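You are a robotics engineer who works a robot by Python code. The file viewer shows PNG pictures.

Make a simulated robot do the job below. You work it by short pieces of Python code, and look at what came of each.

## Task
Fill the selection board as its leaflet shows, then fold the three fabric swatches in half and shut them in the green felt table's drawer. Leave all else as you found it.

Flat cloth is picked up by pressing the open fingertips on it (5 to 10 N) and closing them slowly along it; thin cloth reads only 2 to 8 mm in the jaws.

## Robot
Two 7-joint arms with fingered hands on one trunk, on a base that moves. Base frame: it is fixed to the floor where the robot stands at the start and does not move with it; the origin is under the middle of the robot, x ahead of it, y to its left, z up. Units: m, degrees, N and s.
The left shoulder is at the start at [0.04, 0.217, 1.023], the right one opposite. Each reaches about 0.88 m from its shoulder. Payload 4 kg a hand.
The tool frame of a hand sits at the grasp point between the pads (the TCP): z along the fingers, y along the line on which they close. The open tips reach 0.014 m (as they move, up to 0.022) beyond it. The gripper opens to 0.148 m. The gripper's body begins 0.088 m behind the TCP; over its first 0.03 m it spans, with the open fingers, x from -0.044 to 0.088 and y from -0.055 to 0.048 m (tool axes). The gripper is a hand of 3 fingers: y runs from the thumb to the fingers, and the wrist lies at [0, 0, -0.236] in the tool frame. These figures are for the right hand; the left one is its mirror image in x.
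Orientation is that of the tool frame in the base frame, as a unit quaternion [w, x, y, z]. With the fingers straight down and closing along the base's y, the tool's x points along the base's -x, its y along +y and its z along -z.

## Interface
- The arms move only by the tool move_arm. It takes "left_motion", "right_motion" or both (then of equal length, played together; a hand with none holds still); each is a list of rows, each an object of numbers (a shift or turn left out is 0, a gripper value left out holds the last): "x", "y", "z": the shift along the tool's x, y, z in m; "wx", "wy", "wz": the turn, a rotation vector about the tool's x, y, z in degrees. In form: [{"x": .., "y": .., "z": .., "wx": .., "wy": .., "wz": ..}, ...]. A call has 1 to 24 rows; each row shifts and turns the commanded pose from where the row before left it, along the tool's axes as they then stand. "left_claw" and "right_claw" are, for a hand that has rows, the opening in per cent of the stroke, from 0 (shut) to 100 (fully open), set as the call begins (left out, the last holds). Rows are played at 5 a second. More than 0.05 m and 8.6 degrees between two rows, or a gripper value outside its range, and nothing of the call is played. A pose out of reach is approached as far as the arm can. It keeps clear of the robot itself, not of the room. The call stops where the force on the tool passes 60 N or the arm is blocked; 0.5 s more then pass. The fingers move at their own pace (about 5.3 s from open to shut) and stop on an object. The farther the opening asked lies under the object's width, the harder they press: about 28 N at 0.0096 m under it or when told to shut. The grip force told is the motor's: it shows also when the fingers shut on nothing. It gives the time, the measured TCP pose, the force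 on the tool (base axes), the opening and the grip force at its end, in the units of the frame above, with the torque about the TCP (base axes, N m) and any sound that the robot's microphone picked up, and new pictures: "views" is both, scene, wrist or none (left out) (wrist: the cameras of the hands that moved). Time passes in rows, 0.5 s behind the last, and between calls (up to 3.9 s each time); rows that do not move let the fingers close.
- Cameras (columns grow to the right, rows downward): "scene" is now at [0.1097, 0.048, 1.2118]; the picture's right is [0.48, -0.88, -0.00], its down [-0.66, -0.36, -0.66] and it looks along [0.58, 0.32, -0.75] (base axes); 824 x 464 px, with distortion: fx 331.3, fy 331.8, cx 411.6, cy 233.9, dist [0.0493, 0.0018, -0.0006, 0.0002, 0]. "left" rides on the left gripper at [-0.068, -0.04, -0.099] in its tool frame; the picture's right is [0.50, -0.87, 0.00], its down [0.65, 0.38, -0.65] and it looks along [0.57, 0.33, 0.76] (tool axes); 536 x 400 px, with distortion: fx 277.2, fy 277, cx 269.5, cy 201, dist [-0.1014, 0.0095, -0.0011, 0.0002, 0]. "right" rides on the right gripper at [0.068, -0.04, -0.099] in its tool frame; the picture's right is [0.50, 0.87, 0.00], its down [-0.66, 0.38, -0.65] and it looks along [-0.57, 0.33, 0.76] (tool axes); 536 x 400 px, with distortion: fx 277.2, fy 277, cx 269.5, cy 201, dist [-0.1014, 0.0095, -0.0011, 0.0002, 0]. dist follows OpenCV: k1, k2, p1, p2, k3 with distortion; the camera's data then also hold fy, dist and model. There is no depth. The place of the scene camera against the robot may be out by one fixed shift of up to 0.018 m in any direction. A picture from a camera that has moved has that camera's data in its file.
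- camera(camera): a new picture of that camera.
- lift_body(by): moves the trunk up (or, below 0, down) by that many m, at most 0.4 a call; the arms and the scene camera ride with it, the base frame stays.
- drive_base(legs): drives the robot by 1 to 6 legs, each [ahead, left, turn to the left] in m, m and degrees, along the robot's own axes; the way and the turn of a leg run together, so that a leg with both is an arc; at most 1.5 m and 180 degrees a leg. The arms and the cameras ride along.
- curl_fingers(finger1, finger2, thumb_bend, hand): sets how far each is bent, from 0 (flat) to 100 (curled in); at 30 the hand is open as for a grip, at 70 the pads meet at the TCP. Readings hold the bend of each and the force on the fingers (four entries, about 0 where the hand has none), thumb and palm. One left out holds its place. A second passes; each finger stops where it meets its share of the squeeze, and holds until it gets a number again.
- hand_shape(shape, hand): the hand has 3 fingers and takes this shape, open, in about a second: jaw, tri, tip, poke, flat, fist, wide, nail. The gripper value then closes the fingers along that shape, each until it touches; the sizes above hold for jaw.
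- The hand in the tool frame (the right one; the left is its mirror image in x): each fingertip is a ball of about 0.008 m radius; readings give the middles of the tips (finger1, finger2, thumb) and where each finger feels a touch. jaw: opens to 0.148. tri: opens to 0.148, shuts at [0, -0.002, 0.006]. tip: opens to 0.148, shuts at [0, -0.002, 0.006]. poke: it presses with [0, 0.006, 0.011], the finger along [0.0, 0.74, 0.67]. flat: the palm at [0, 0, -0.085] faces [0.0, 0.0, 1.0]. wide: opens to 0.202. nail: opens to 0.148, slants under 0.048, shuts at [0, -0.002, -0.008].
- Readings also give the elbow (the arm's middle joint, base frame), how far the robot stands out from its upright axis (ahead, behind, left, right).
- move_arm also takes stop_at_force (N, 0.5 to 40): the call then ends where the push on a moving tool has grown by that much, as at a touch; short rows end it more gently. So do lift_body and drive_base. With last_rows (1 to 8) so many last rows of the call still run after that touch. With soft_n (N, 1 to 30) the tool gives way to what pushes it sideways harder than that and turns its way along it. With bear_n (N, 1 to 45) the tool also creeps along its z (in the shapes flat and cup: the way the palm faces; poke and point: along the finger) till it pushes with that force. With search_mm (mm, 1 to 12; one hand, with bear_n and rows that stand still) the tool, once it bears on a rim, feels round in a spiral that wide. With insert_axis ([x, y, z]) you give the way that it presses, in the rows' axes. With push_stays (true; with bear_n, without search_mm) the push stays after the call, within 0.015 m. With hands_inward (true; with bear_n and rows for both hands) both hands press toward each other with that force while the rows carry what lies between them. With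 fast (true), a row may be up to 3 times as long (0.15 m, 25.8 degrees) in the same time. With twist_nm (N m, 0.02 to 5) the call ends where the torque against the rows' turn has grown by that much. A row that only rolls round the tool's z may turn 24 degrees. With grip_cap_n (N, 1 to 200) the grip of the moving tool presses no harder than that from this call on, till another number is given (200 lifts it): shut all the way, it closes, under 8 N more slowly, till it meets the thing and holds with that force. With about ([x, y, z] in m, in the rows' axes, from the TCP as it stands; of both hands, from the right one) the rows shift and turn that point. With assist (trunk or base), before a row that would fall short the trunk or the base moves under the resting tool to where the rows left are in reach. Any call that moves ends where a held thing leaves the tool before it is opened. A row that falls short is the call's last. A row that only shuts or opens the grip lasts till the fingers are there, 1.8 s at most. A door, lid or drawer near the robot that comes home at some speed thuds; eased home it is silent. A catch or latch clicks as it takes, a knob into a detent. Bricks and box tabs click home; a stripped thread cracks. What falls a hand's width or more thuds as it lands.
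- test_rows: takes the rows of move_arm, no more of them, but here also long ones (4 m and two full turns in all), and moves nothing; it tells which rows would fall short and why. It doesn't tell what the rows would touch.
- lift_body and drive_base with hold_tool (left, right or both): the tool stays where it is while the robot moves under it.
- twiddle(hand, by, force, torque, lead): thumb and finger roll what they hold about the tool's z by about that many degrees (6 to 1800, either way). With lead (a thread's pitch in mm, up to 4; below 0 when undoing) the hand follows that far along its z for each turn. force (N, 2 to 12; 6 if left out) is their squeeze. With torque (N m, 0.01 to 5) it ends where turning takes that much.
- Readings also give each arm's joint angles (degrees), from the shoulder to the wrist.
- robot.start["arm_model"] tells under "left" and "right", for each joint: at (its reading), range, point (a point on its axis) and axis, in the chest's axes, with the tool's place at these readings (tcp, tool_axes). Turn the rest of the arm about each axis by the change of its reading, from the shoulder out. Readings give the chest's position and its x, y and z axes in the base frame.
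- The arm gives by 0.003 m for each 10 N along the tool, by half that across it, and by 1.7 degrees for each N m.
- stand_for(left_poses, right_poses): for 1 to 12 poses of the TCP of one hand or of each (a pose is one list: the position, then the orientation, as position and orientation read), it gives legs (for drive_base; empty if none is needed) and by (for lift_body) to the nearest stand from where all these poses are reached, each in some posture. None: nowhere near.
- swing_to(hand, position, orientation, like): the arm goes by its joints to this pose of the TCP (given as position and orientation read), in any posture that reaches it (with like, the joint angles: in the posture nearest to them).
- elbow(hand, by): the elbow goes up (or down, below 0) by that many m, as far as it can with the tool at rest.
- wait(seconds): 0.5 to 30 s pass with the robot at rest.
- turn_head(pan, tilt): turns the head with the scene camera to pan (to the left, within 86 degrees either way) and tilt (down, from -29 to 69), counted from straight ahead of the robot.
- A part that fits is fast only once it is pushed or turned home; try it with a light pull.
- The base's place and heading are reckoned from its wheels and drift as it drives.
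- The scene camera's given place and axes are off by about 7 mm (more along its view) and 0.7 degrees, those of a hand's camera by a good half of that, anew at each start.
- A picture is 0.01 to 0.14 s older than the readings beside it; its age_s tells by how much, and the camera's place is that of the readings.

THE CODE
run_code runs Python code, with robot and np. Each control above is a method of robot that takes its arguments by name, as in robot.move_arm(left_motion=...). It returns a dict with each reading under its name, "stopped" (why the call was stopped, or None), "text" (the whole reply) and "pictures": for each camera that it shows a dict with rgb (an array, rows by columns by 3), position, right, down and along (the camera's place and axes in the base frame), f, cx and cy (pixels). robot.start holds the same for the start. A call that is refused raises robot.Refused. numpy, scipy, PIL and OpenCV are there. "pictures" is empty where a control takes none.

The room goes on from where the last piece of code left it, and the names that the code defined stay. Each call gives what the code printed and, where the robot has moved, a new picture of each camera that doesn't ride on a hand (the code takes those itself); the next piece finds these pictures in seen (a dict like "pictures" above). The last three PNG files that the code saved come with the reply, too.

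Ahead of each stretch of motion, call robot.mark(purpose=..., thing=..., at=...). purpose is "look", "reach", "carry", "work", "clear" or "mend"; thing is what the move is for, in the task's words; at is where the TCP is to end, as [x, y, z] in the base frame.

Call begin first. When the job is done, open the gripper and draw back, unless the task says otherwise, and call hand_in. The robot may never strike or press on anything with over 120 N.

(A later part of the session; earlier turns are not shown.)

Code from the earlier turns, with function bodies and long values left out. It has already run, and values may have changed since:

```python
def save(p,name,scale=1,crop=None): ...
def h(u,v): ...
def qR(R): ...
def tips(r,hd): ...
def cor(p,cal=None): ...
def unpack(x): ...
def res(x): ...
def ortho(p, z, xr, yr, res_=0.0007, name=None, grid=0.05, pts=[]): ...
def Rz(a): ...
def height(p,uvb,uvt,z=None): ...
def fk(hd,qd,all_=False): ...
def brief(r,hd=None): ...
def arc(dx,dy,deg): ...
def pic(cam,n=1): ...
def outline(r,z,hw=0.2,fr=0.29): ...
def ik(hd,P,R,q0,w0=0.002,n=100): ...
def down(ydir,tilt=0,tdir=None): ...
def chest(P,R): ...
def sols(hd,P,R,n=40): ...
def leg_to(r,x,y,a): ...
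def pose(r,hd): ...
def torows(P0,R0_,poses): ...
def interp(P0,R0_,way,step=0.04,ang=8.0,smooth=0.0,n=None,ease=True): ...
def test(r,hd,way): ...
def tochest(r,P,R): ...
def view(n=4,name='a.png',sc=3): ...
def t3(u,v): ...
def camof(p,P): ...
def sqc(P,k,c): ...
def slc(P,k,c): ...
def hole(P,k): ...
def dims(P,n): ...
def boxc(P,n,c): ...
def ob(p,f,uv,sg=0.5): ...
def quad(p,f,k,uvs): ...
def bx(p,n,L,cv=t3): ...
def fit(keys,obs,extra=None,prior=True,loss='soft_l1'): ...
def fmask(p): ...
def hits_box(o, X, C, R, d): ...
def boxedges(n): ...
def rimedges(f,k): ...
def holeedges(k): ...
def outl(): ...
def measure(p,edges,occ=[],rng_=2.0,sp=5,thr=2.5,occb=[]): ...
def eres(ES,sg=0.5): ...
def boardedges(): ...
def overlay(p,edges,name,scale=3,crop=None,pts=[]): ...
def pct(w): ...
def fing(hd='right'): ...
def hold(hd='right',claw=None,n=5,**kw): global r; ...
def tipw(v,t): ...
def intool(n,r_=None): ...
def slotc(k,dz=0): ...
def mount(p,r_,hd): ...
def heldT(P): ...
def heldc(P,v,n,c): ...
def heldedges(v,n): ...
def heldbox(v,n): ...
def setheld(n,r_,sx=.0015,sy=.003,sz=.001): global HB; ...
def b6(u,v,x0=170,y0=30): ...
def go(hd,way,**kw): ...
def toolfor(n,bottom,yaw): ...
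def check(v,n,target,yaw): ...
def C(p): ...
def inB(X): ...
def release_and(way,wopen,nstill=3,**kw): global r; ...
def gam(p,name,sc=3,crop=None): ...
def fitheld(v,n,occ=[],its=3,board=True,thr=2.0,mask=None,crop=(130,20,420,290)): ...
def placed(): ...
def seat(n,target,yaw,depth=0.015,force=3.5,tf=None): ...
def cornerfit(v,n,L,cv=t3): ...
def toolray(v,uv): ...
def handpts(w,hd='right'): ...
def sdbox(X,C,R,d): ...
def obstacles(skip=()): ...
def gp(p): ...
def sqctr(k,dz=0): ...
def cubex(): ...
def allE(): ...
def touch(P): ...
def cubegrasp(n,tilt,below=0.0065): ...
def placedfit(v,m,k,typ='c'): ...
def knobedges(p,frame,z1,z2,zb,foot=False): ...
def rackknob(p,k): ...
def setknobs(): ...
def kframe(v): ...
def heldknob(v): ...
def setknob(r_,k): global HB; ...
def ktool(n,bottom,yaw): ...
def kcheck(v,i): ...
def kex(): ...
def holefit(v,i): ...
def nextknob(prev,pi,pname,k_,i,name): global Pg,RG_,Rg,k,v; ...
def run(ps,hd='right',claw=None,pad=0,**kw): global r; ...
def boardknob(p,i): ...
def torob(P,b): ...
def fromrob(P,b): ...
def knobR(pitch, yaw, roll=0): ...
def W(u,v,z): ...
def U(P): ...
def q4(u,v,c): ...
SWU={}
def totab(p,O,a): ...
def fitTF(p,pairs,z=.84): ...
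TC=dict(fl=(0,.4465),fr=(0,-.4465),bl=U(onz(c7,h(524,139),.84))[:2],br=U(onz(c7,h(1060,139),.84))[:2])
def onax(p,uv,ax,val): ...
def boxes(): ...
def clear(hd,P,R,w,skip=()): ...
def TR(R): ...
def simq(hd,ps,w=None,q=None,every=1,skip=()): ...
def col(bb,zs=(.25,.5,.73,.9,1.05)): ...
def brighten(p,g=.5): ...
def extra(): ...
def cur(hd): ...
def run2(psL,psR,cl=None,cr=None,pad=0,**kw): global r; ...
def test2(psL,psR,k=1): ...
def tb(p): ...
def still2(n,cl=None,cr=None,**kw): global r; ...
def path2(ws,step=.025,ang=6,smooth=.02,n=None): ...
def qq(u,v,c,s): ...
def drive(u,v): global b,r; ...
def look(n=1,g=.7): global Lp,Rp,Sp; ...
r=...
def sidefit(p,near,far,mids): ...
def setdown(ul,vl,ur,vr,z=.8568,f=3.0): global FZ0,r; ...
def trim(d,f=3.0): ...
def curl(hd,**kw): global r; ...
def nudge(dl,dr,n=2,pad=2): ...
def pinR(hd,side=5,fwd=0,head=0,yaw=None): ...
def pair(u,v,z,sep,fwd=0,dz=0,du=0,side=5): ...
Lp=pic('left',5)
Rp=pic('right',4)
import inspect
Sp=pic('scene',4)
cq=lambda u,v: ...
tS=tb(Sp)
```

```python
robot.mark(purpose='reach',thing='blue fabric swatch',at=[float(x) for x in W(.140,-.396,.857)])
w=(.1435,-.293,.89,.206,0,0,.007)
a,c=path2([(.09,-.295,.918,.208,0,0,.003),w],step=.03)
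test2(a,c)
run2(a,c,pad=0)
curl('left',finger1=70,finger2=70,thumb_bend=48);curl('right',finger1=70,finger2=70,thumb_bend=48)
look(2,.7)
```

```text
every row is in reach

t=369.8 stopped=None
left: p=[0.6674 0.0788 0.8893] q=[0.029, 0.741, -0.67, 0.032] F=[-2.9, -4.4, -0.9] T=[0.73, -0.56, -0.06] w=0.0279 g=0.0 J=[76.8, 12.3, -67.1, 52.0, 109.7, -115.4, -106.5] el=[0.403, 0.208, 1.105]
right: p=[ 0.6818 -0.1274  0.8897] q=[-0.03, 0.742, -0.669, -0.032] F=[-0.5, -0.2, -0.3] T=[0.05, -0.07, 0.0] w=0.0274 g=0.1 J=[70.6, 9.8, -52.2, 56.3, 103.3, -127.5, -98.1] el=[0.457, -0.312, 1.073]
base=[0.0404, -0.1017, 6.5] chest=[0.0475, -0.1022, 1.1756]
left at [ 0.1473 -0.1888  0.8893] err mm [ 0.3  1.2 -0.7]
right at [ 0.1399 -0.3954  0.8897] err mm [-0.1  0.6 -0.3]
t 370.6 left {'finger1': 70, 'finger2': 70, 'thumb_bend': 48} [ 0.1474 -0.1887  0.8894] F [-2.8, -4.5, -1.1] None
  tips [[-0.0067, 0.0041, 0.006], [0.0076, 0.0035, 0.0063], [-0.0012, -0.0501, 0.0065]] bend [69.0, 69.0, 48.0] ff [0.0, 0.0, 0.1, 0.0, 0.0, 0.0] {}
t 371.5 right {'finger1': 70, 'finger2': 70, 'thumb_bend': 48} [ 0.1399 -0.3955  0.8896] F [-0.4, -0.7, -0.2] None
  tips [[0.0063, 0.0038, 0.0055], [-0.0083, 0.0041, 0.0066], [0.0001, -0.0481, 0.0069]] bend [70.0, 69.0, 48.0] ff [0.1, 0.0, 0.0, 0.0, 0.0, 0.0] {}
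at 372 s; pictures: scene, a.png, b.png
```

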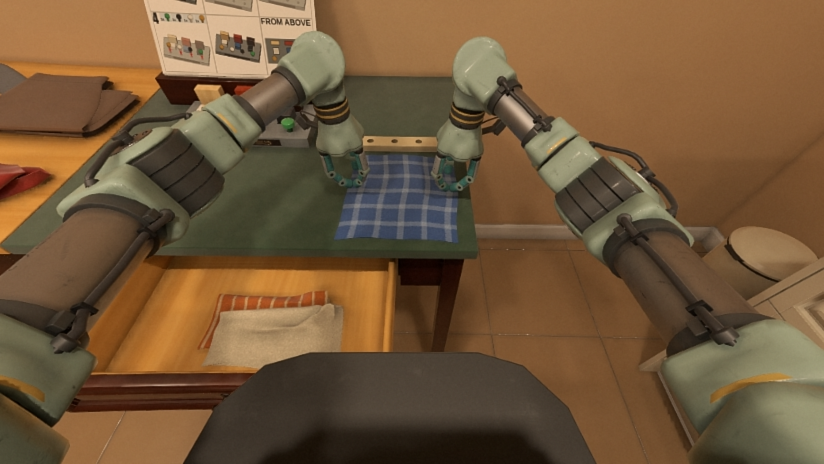

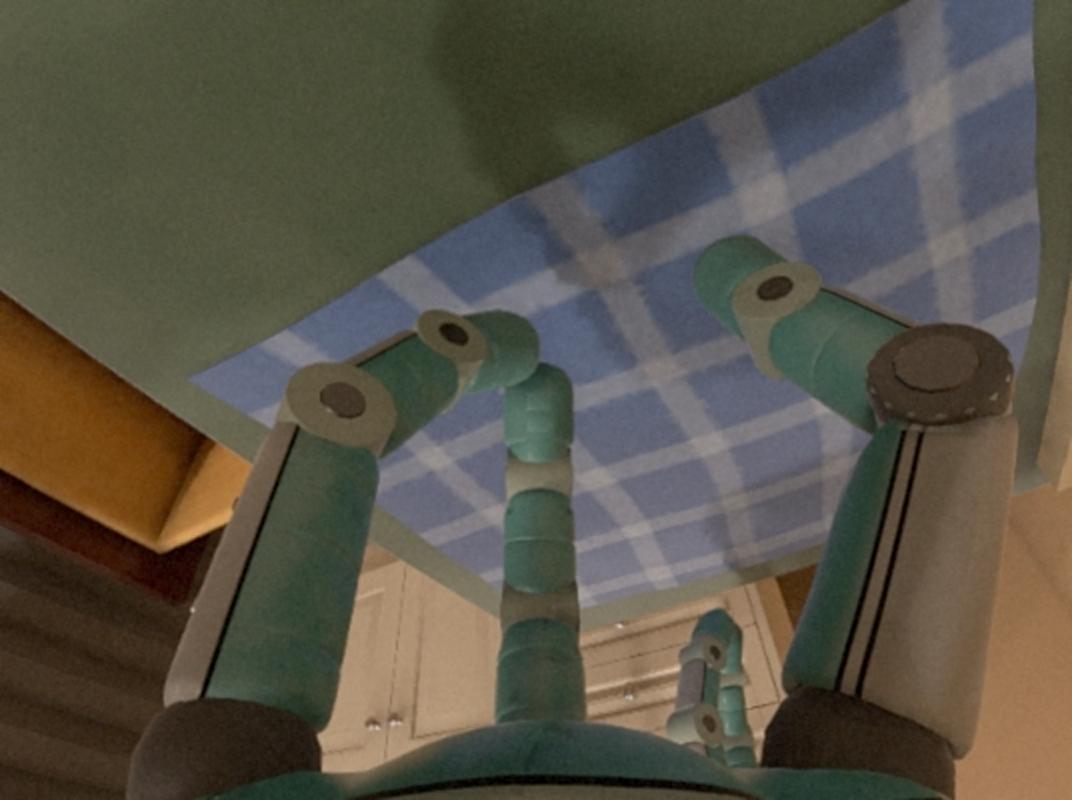

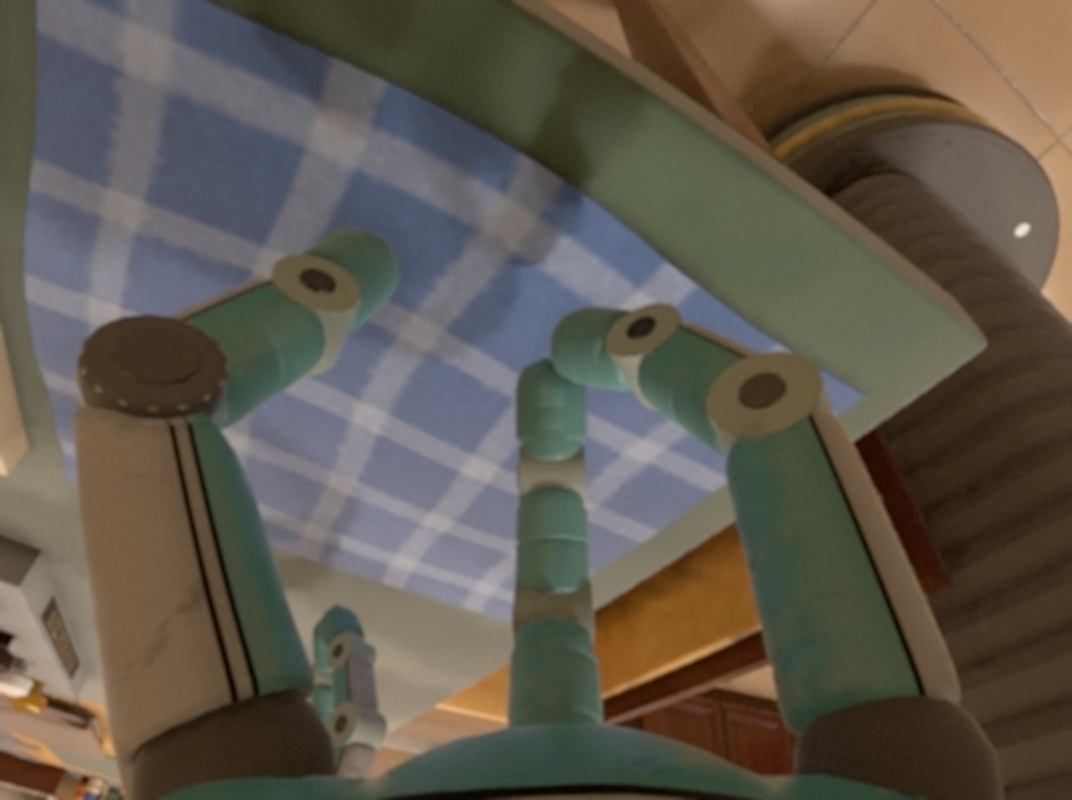

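```python
tL,tR=tb(Lp),tb(Rp)
print('left')
for n,q in dict(near=(188,378),far=(1033,5),far2=(1032,60),s1=(277,336),s2=(398,263),s3=(548,186),s4=(727,103),s5=(922,0),x3=(597,265),e=(480,217)).items(): print(n,onax(tL,h(*q),2,.841))
print('right')
for n,q in dict(near=(868,396),far=(36,15),far2=(36,60),s2=(678,272),s3=(540,168),s4=(358,72),x3=(510,222),e=(600,203)).items(): print(n,onax(tR,h(*q),2,.841))
```

```text
left
near [ 0.0234 -0.1566  0.841 ]
far [ 0.2892 -0.1818  0.841 ]
far2 [ 0.2887 -0.1958  0.841 ]
s1 [ 0.0646 -0.1614  0.841 ]
s2 [ 0.115  -0.1622  0.841 ]
s3 [ 0.1635 -0.1651  0.841 ]
s4 [ 0.2123 -0.1689  0.841 ]
s5 [ 0.2619 -0.1683  0.841 ]
x3 [ 0.1639 -0.1936  0.841 ]
e [ 0.1432 -0.163   0.841 ]
right
near [ 0.0183 -0.4097  0.841 ]
far [ 0.2901 -0.395   0.841 ]
far2 [ 0.2902 -0.383   0.841 ]
s2 [ 0.1098 -0.413   0.841 ]
s3 [ 0.1602 -0.4191  0.841 ]
s4 [ 0.2101 -0.4183  0.841 ]
x3 [ 0.1599 -0.4014  0.841 ]
e [ 0.1415 -0.419   0.841 ]
at 372 s; pictures: none, as the robot has not moved
```

```python
d=setdown(.144,-.188+.0385,.140,-.395-.0385,z=.8568)
fing('left');fing('right')
```

```text
t=373.2 stopped=None
left: p=[0.6647 0.0803 0.8564] q=[0.03, 0.741, -0.67, 0.033] F=[-3.3, -4.2, -0.8] T=[0.74, -0.64, -0.07] w=0.0386 g=0.1 J=[73.7, 12.3, -66.9, 51.4, 105.8, -111.7, -109.3] el=[0.399, 0.208, 1.086]
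right: p=[ 0.6819 -0.1266  0.8571] q=[-0.03, 0.742, -0.669, -0.032] F=[0.0, -0.4, 0.1] T=[0.07, 0.0, 0.01] w=0.0382 g=0.0 J=[67.9, 9.0, -51.9, 54.3, 98.0, -122.7, -102.6] el=[0.452, -0.308, 1.056]
base=[0.0404, -0.1017, 6.5] chest=[0.0475, -0.1022, 1.1756]
left at [ 0.1447 -0.187   0.8564] err mm [ 0.7  1.  -0.4]
right at [ 0.1401 -0.3946  0.8571] err mm [0.1 0.4 0.3]
press {'left': 0.3999999999999999, 'right': 0.30000000000000004}
  tips [[-0.0067, 0.0041, 0.006], [0.0076, 0.0035, 0.0063], [-0.0012, -0.0501, 0.0065]] bend [70.0, 69.0, 48.0] ff [0.0, 0.0, 0.1, 0.1, 0.0, 0.0] {}
  tips [[0.0063, 0.0038, 0.0055], [-0.0083, 0.0041, 0.0066], [0.0001, -0.0481, 0.0069]] bend [70.0, 69.0, 48.0] ff [0.0, 0.0, 0.0, 0.0, 0.0, 0.0] {}
at 373 s; pictures: scene
```

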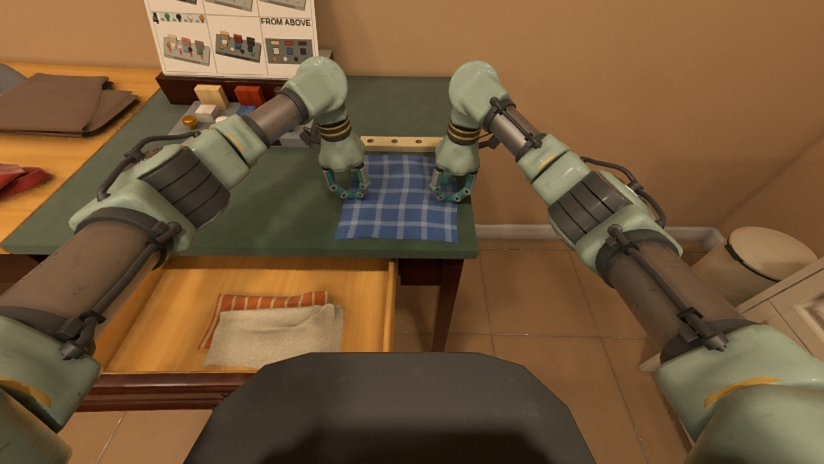

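```python
robot.mark(purpose='work',thing='blue fabric swatch',at=[float(x) for x in W(.140,-.395,.855)])
nudge(-.0018,-.002)
```

```text
t=374.1 stopped=None
left: p=[0.6644 0.0806 0.8558] q=[0.029, 0.742, -0.669, 0.032] F=[-3.5, -3.4, 2.0] T=[0.77, -0.58, -0.07] w=0.0382 g=0.1 J=[73.6, 12.2, -66.9, 51.2, 105.6, -111.5, -109.5] el=[0.399, 0.207, 1.085]
right: p=[ 0.6817 -0.1268  0.8563] q=[-0.03, 0.742, -0.669, -0.032] F=[-0.6, -1.7, 2.6] T=[0.09, -0.07, 0.0] w=0.0378 g=0.0 J=[67.8, 8.9, -51.9, 54.0, 97.7, -122.5, -103.0] el=[0.452, -0.307, 1.056]
base=[0.0404, -0.1017, 6.5] chest=[0.0466, -0.1023, 1.1757]
left at [ 0.1445 -0.1867  0.8558] err mm [0.5 1.3 0.8]
right at [ 0.1399 -0.3948  0.8563] err mm [-0.1  0.2  1.5]
  tips [[-0.0067, 0.0041, 0.006], [0.0076, 0.0035, 0.0063], [-0.0012, -0.0501, 0.0065]] bend [70.0, 69.0, 48.0] ff [0.0, 0.0, 0.0, 0.0, 0.0, 0.0] {}
  tips [[0.0063, 0.0038, 0.0055], [-0.0083, 0.0041, 0.0066], [0.0001, -0.0481, 0.0069]] bend [70.0, 69.0, 48.0] ff [0.0, 0.0, 0.0, 0.0, 0.0, 0.1] {}
press {'left': 3.2, 'right': 2.8}
at 374 s; pictures: scene
```

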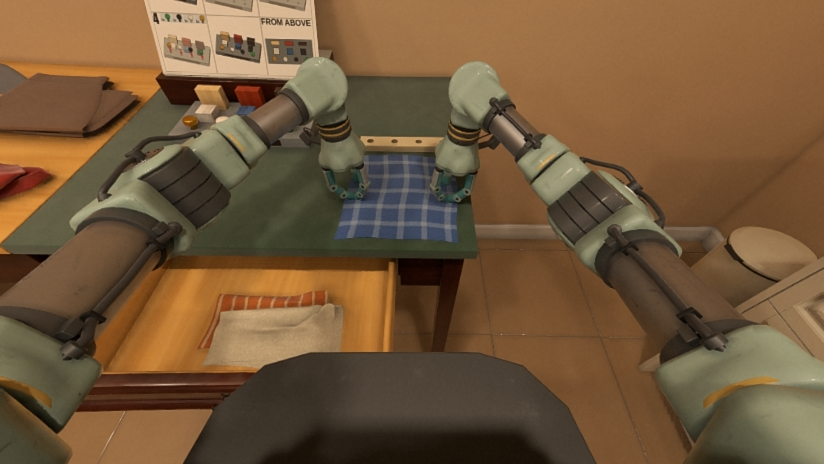

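```python
curl('left',thumb_bend=72.5);curl('right',thumb_bend=72.5)
look(1,.7);save(Sp,'c.png',6,crop=(310,130,500,260))
```

```text
t 375.5 left {'thumb_bend': 72.5} [ 0.1456 -0.1877  0.8565] F [0.2, -4.7, 4.0] None
  tips [[-0.0069, 0.0052, 0.0057], [0.0079, 0.0058, 0.007], [-0.0001, -0.0122, 0.0062]] bend [70.0, 69.0, 69.0] ff [0.1, 0.0, 0.0, 0.1, 0.0, 0.0] {}
t 377.0 right {'thumb_bend': 72.5} [ 0.1412 -0.3941  0.8569] F [2.4, 0.6, 2.4] None
  tips [[0.0073, 0.0038, 0.006], [-0.0083, 0.0041, 0.0066], [0.0, -0.0138, 0.0069]] bend [70.0, 69.0, 68.0] ff [0.0, 0.0, 0.1, 0.0, 0.0, 0.1] {}
at 377 s; pictures: scene, a.png, b.png, c.png
```

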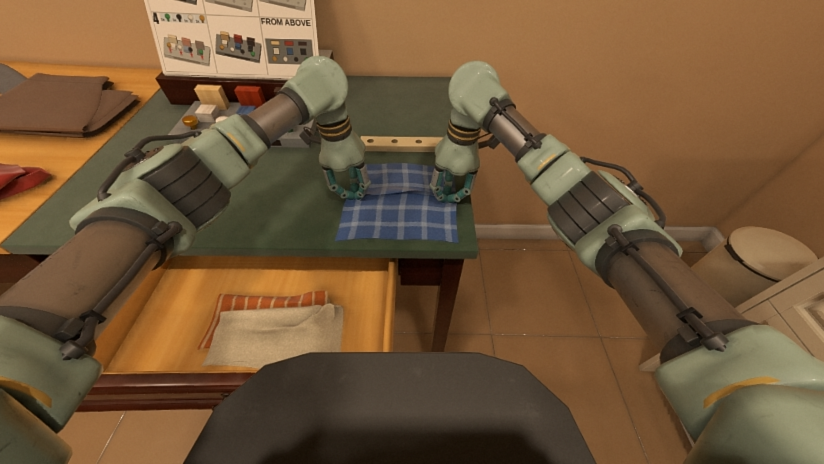

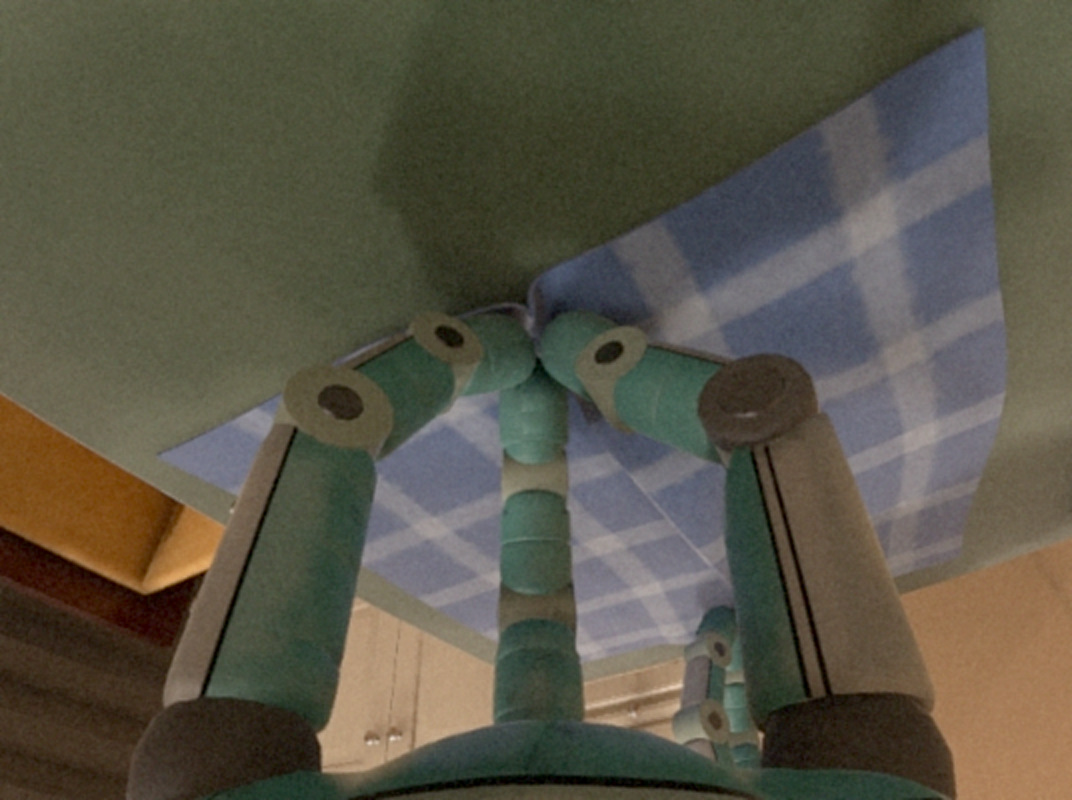

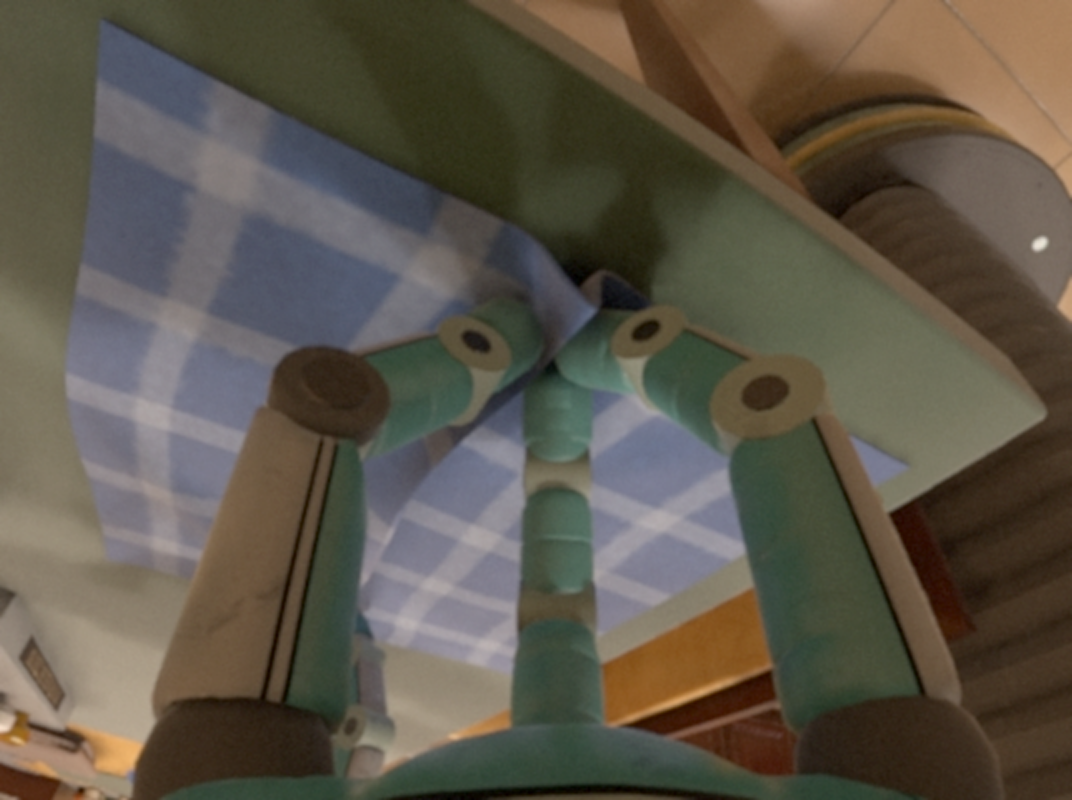

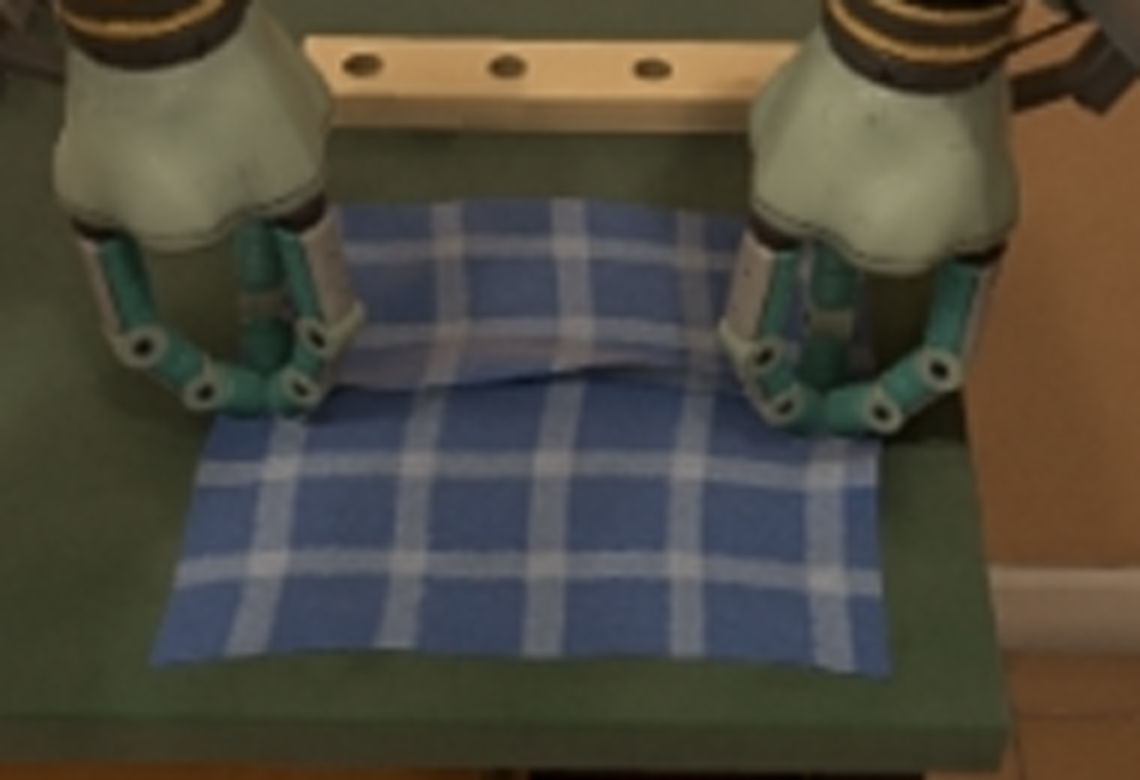

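```python
robot.mark(purpose='carry',thing='blue fabric swatch',at=[float(x) for x in W(.14,-.39,1.0)])
ws=[(.142,-.2915,z,s,0,0,.004) for z,s in ((.858,.207),(.863,.207),(.871,.206),(.882,.205),(.895,.204))]
a=[pair(*w)[0] for w in ws];c=[pair(*w)[1] for w in ws]
run2(a,c);fing('left');fing('right')
look(1,.7);save(Sp,'c.png',6,crop=(310,130,500,260))
```

```text
t=378.8 stopped=None
left: p=[0.6645 0.0792 0.8948] q=[0.029, 0.741, -0.67, 0.032] F=[-2.3, -4.2, -1.5] T=[0.69, -0.46, -0.08] w=0.0017 g=0.1 J=[76.9, 12.9, -66.7, 53.6, 110.5, -116.6, -104.9] el=[0.402, 0.212, 1.106]
right: p=[ 0.6814 -0.1249  0.8951] q=[-0.03, 0.742, -0.669, -0.032] F=[-0.3, -0.4, -1.3] T=[0.11, -0.07, -0.02] w=0.0025 g=0.1 J=[71.2, 9.6, -52.3, 56.3, 104.0, -128.2, -97.3] el=[0.458, -0.31, 1.076]
base=[0.0404, -0.1017, 6.5] chest=[0.0473, -0.1021, 1.1756]
left at [ 0.1444 -0.1881  0.8948] err mm [ 0.4  1.4 -0.2]
right at [ 0.1398 -0.3928  0.8951] err mm [-0.2  0.7  0.1]
  tips [[-0.0071, 0.0058, 0.0069], [0.0077, 0.0056, 0.0064], [0.0005, -0.0096, 0.0056]] bend [69.0, 69.0, 69.0] ff [0.0, 0.1, 0.1, 0.0, 0.1, 0.0] {}
  tips [[0.0067, 0.006, 0.0052], [-0.0079, 0.0061, 0.007], [0.0, -0.009, 0.0073]] bend [69.0, 68.0, 70.0] ff [0.0, 0.1, 0.0, 0.0, 0.1, 0.1] {}
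at 379 s; pictures: scene, a.png, b.png, c.png
```

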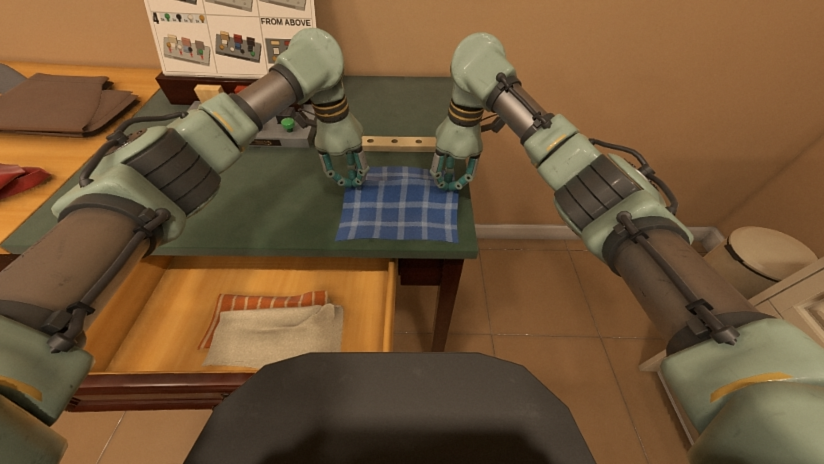

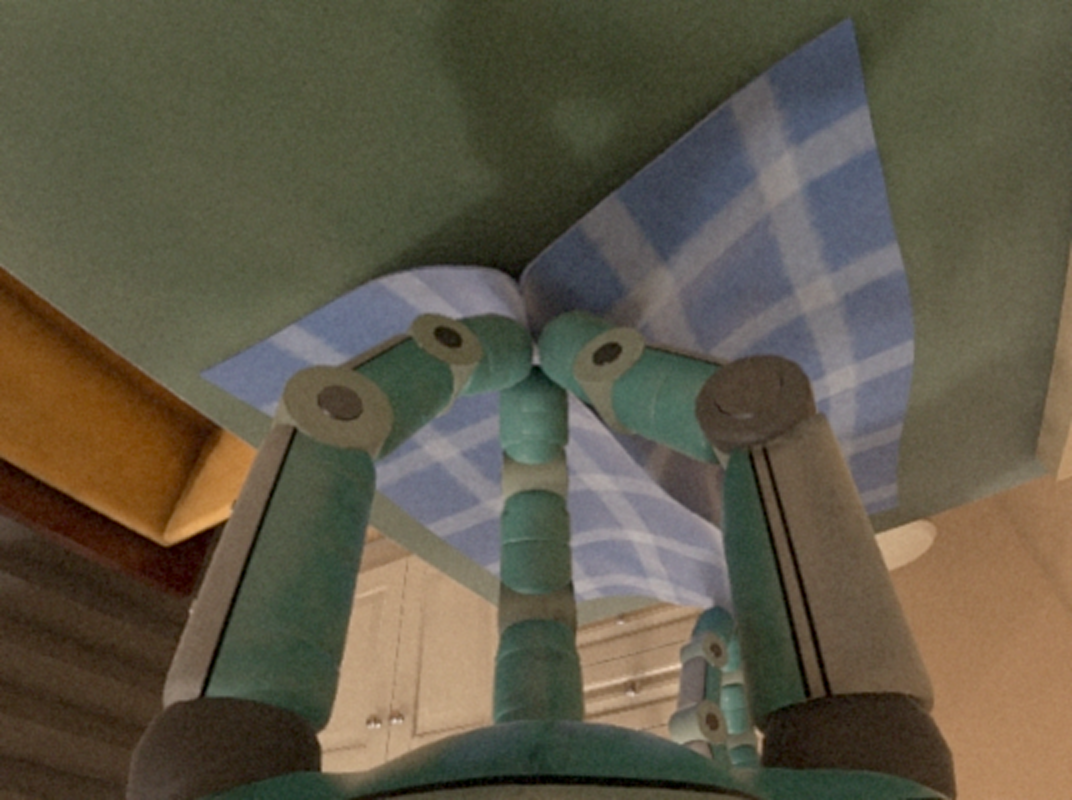

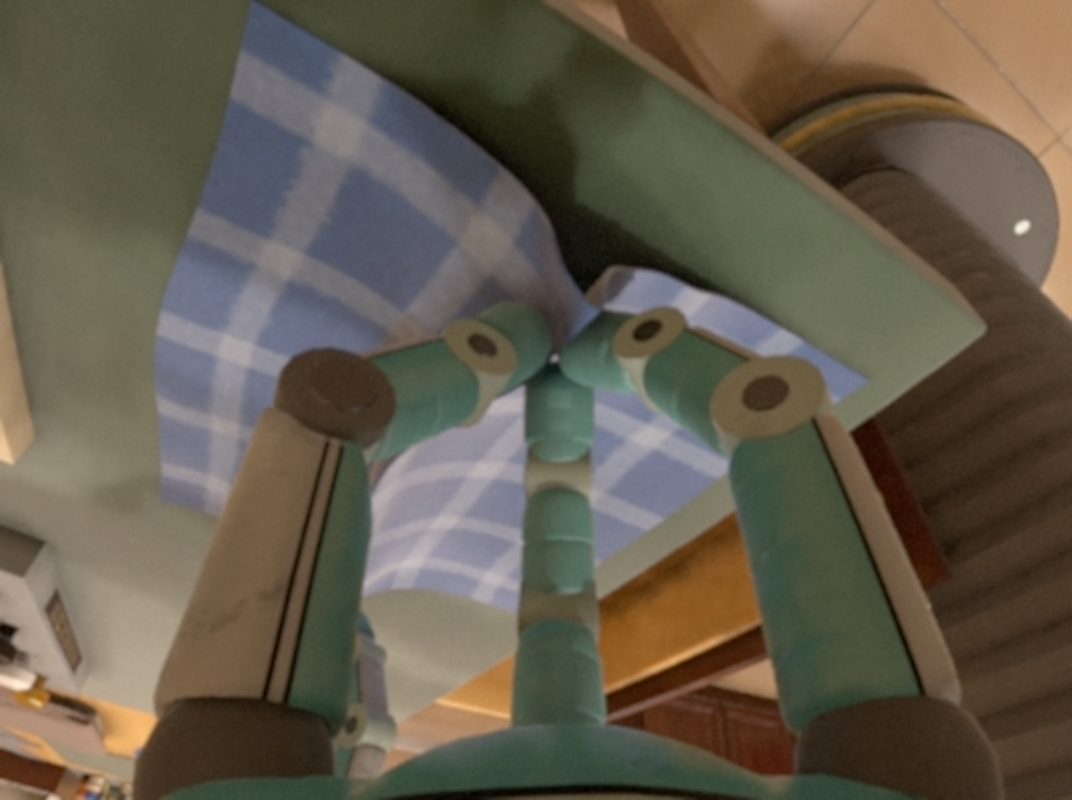

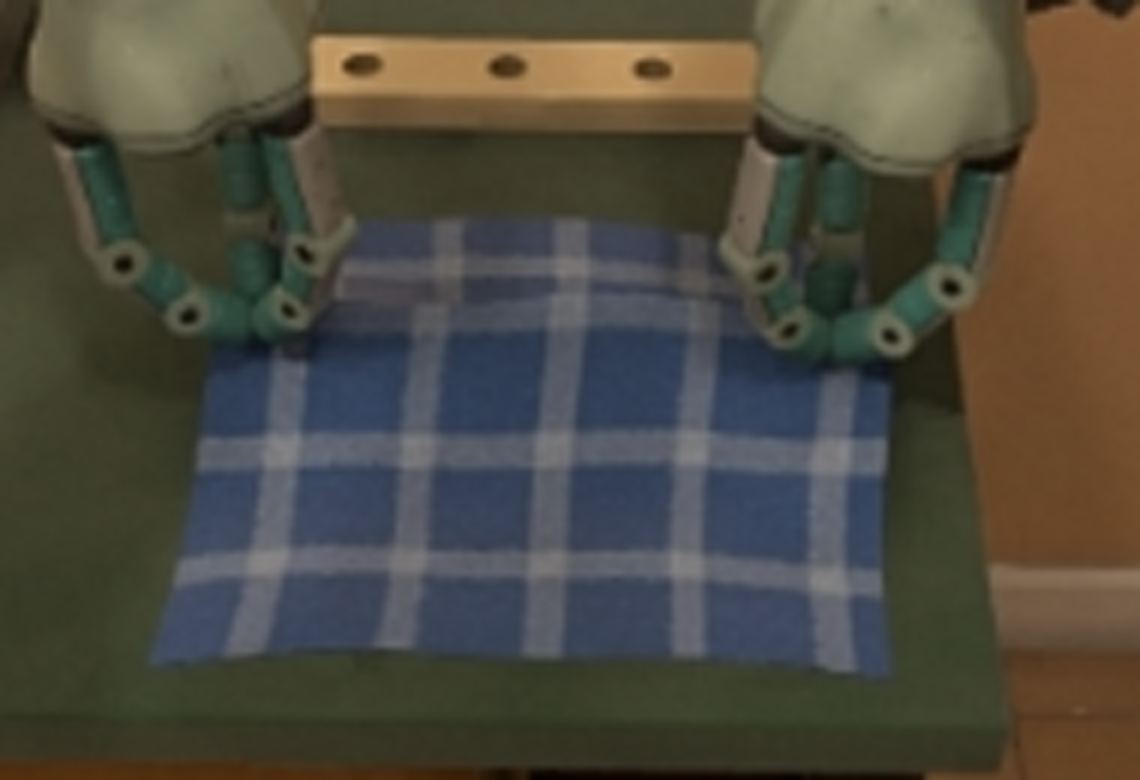

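```python
a,c=path2([(.138,-.2915,.95,.203,0,0,.003),(.122,-.2915,1.0,.202,0,0,.002),(.06,-.2915,1.008,.202,0,0,0),(-.03,-.2915,1.0,.202,0,0,0),(-.09,-.2915,.975,.202,0,0,0)],step=.02,smooth=.025)
test2(a,c);print(len(a))
```

```text
every row is in reach

18
at 379 s; pictures: scene
```

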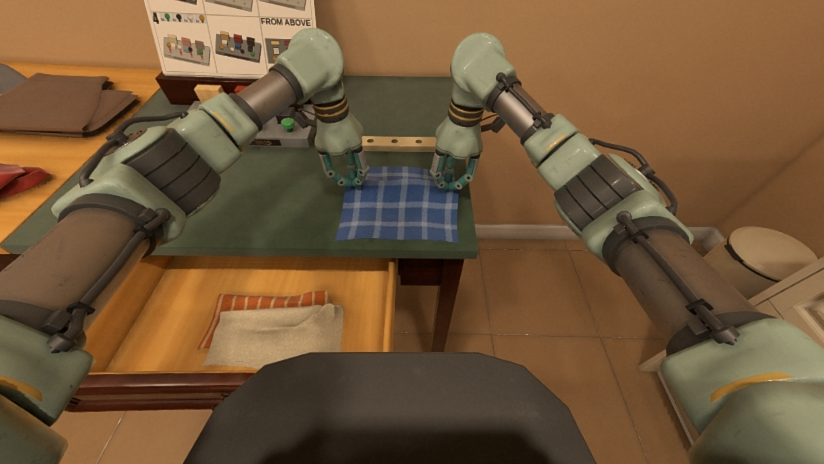

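```python
robot.mark(purpose='carry',thing='blue fabric swatch',at=[float(x) for x in c[-1][0]])
run2(a,c);fing('left');fing('right')
look(1,.7);save(Sp,'c.png',5,crop=(290,150,530,340))
```

```text
t=383.2 stopped=None
left: p=[0.4316 0.0536 0.9745] q=[0.029, 0.742, -0.669, 0.032] F=[-2.5, -5.2, -1.6] T=[0.88, -0.5, -0.07] w=0.0017 g=0.1 J=[86.7, 35.1, -78.7, 122.0, 131.4, -115.9, -55.4] el=[0.347, 0.338, 1.165]
right: p=[ 0.4517 -0.1486  0.9751] q=[-0.028, 0.742, -0.669, -0.034] F=[-0.2, -0.3, -0.1] T=[0.09, -0.03, 0.0] w=0.0025 g=0.1 J=[79.6, 30.5, -69.3, 121.7, 136.4, -128.9, -43.5] el=[0.447, -0.436, 1.128]
base=[0.0404, -0.1017, 6.5] chest=[0.0464, -0.1023, 1.1764]
left at [-0.0899 -0.1891  0.9745] err mm [ 0.1  1.4 -0.5]
right at [-0.0911 -0.3923  0.9751] err mm [-1.1  0.2  0.1]
  tips [[-0.0071, 0.0058, 0.0069], [0.0077, 0.0056, 0.0064], [0.0005, -0.0096, 0.0056]] bend [69.0, 69.0, 69.0] ff [0.1, 0.1, 0.1, 0.0, 0.1, 0.0] {}
  tips [[0.0067, 0.006, 0.0052], [-0.0083, 0.0071, 0.0064], [0.0001, -0.0098, 0.0064]] bend [69.0, 68.0, 70.0] ff [0.0, 0.0, 0.0, 0.1, 0.1, 0.0] {}
at 384 s; pictures: scene, a.png, b.png, c.png
```

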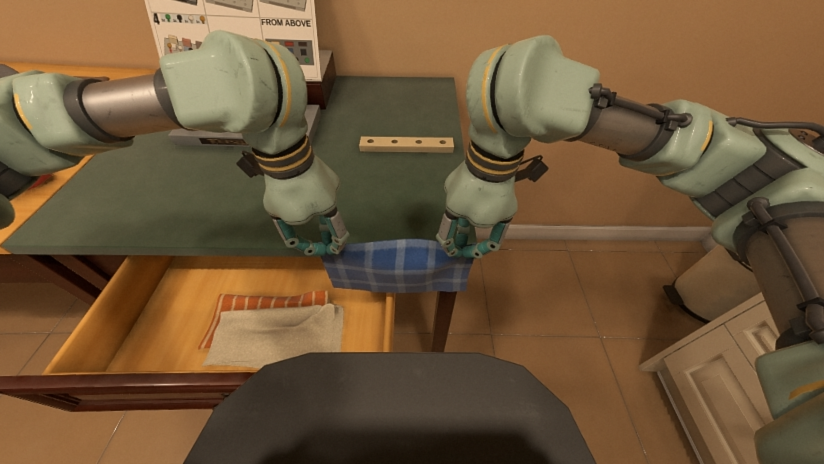

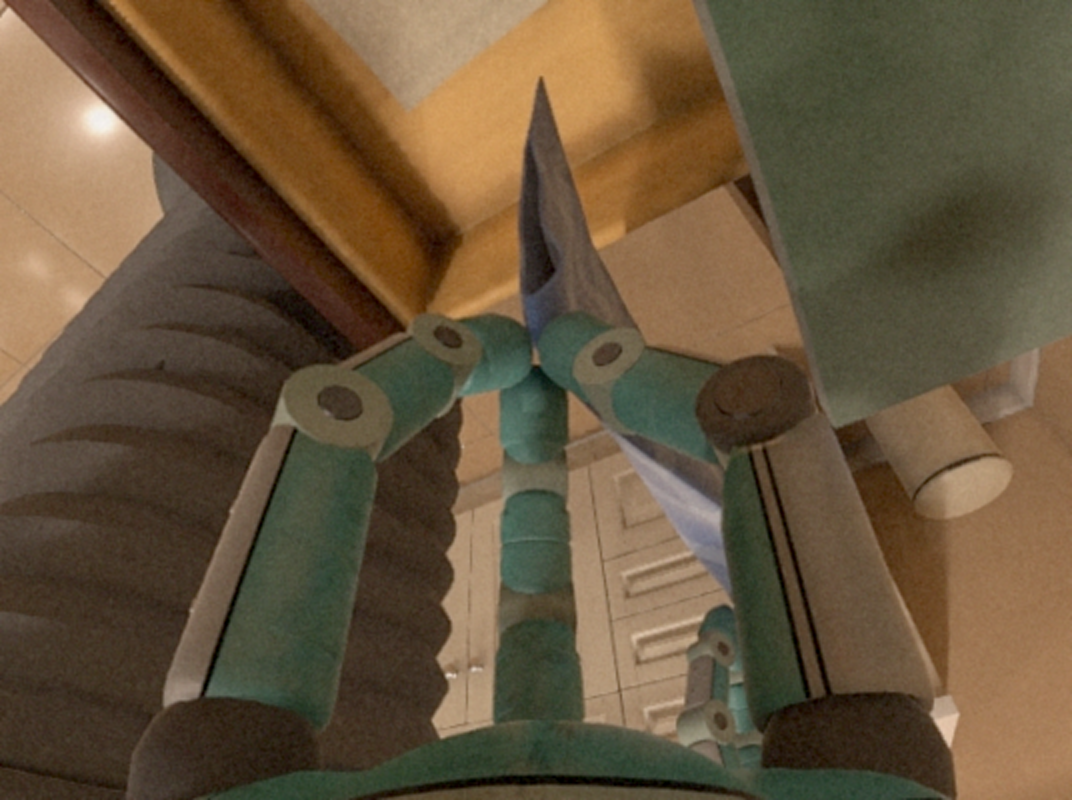

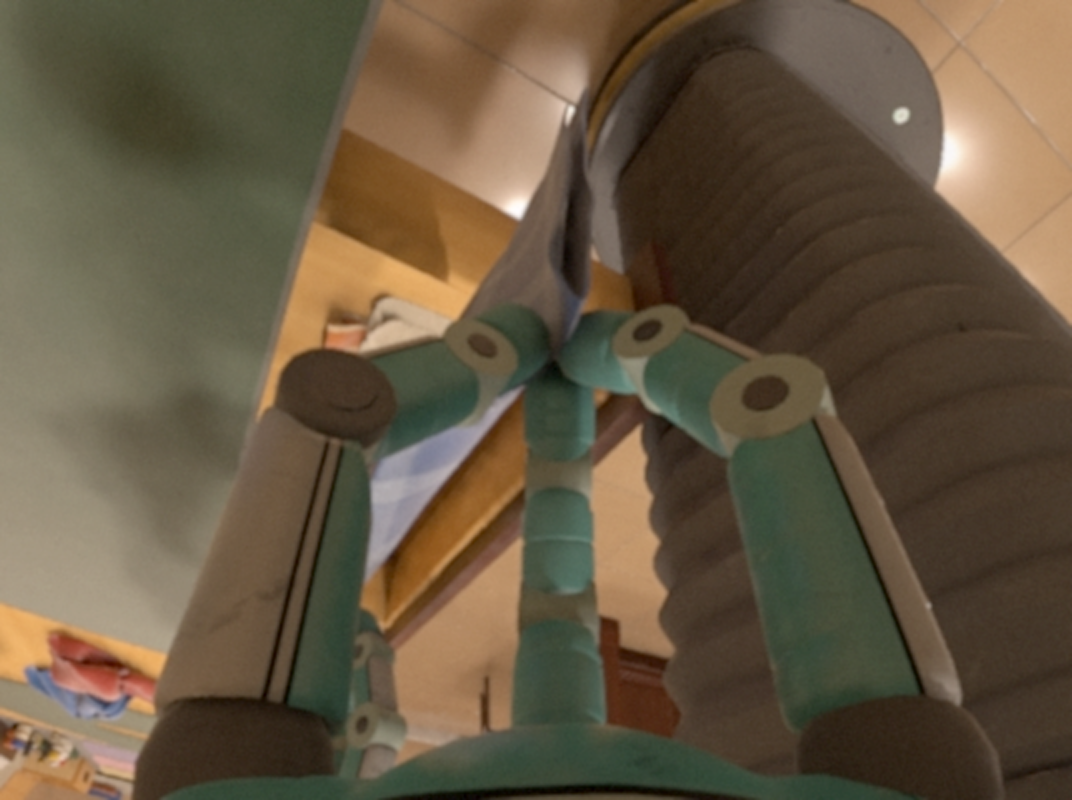

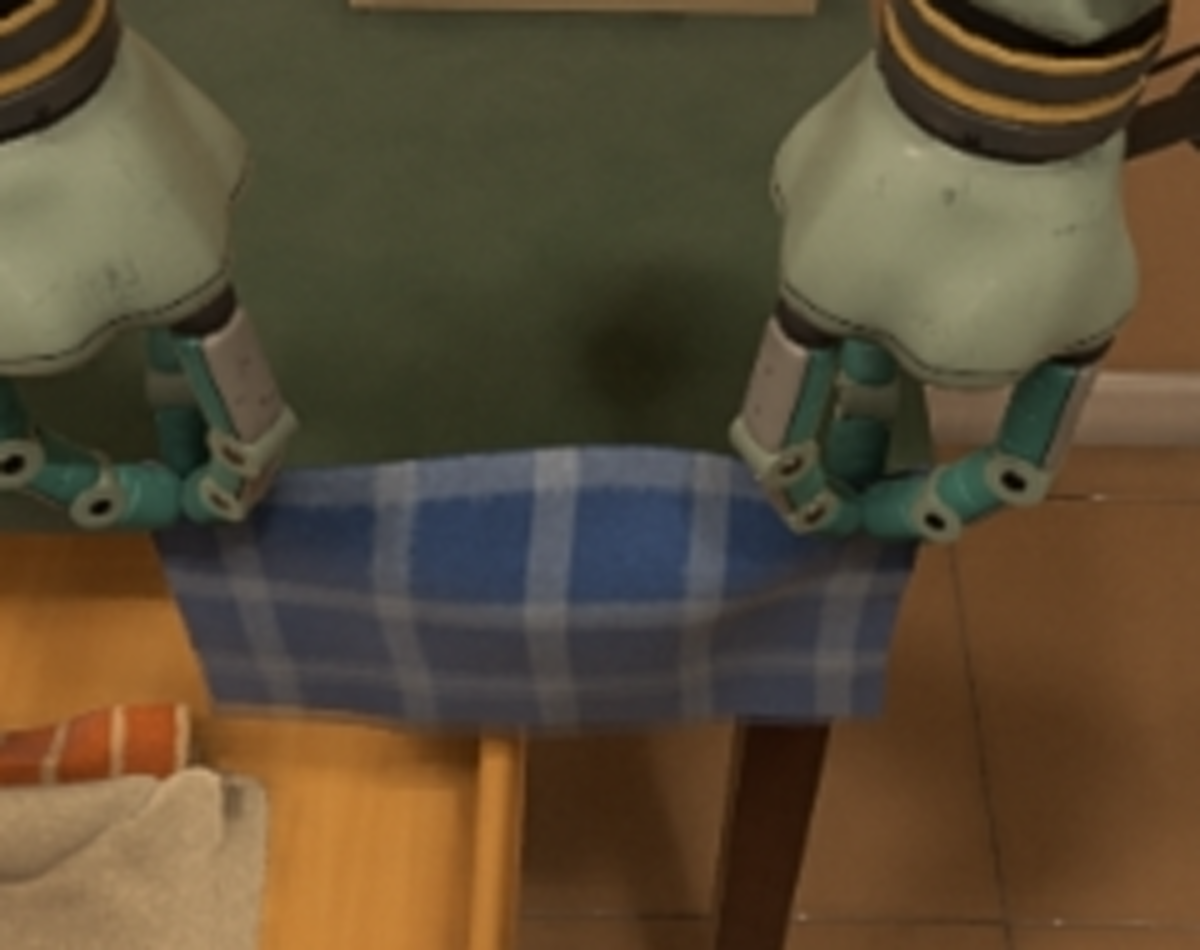

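```python
robot.mark(purpose='carry',thing='blue fabric swatch',at=[float(x) for x in W(-.105,-.07,.975)])
keep=drive(-.510,.02)
look(1,.7);Sp=pic('scene',4);save(brighten(Sp,.8),'c.png',2)
```

```text
leg [-0.0134  0.3225 -0.4682]
t=386.7 stopped=None
left: p=[0.3848 0.3693 0.9747] q=[0.03, 0.738, -0.674, 0.033] F=[-2.8, -4.4, -1.2] T=[0.71, -0.55, -0.07] w=0.0017 g=0.1 J=[86.7, 35.2, -78.6, 121.9, 131.5, -115.9, -55.4] el=[0.304, 0.654, 1.165]
right: p=[0.4028 0.167  0.9754] q=[-0.028, 0.738, -0.673, -0.033] F=[0.0, -0.7, -0.6] T=[0.15, -0.01, 0.0] w=0.0025 g=0.2 J=[79.6, 30.5, -69.4, 121.6, 136.4, -128.9, -43.5] el=[0.396, -0.121, 1.128]
base=[-0.0079, 0.2151, 6.0] chest=[-0.0021, 0.2178, 1.1764]
base in table (odometry) [-0.51    0.0177  0.    ] -0.03
at 387 s; pictures: scene, a.png, b.png, c.png
```

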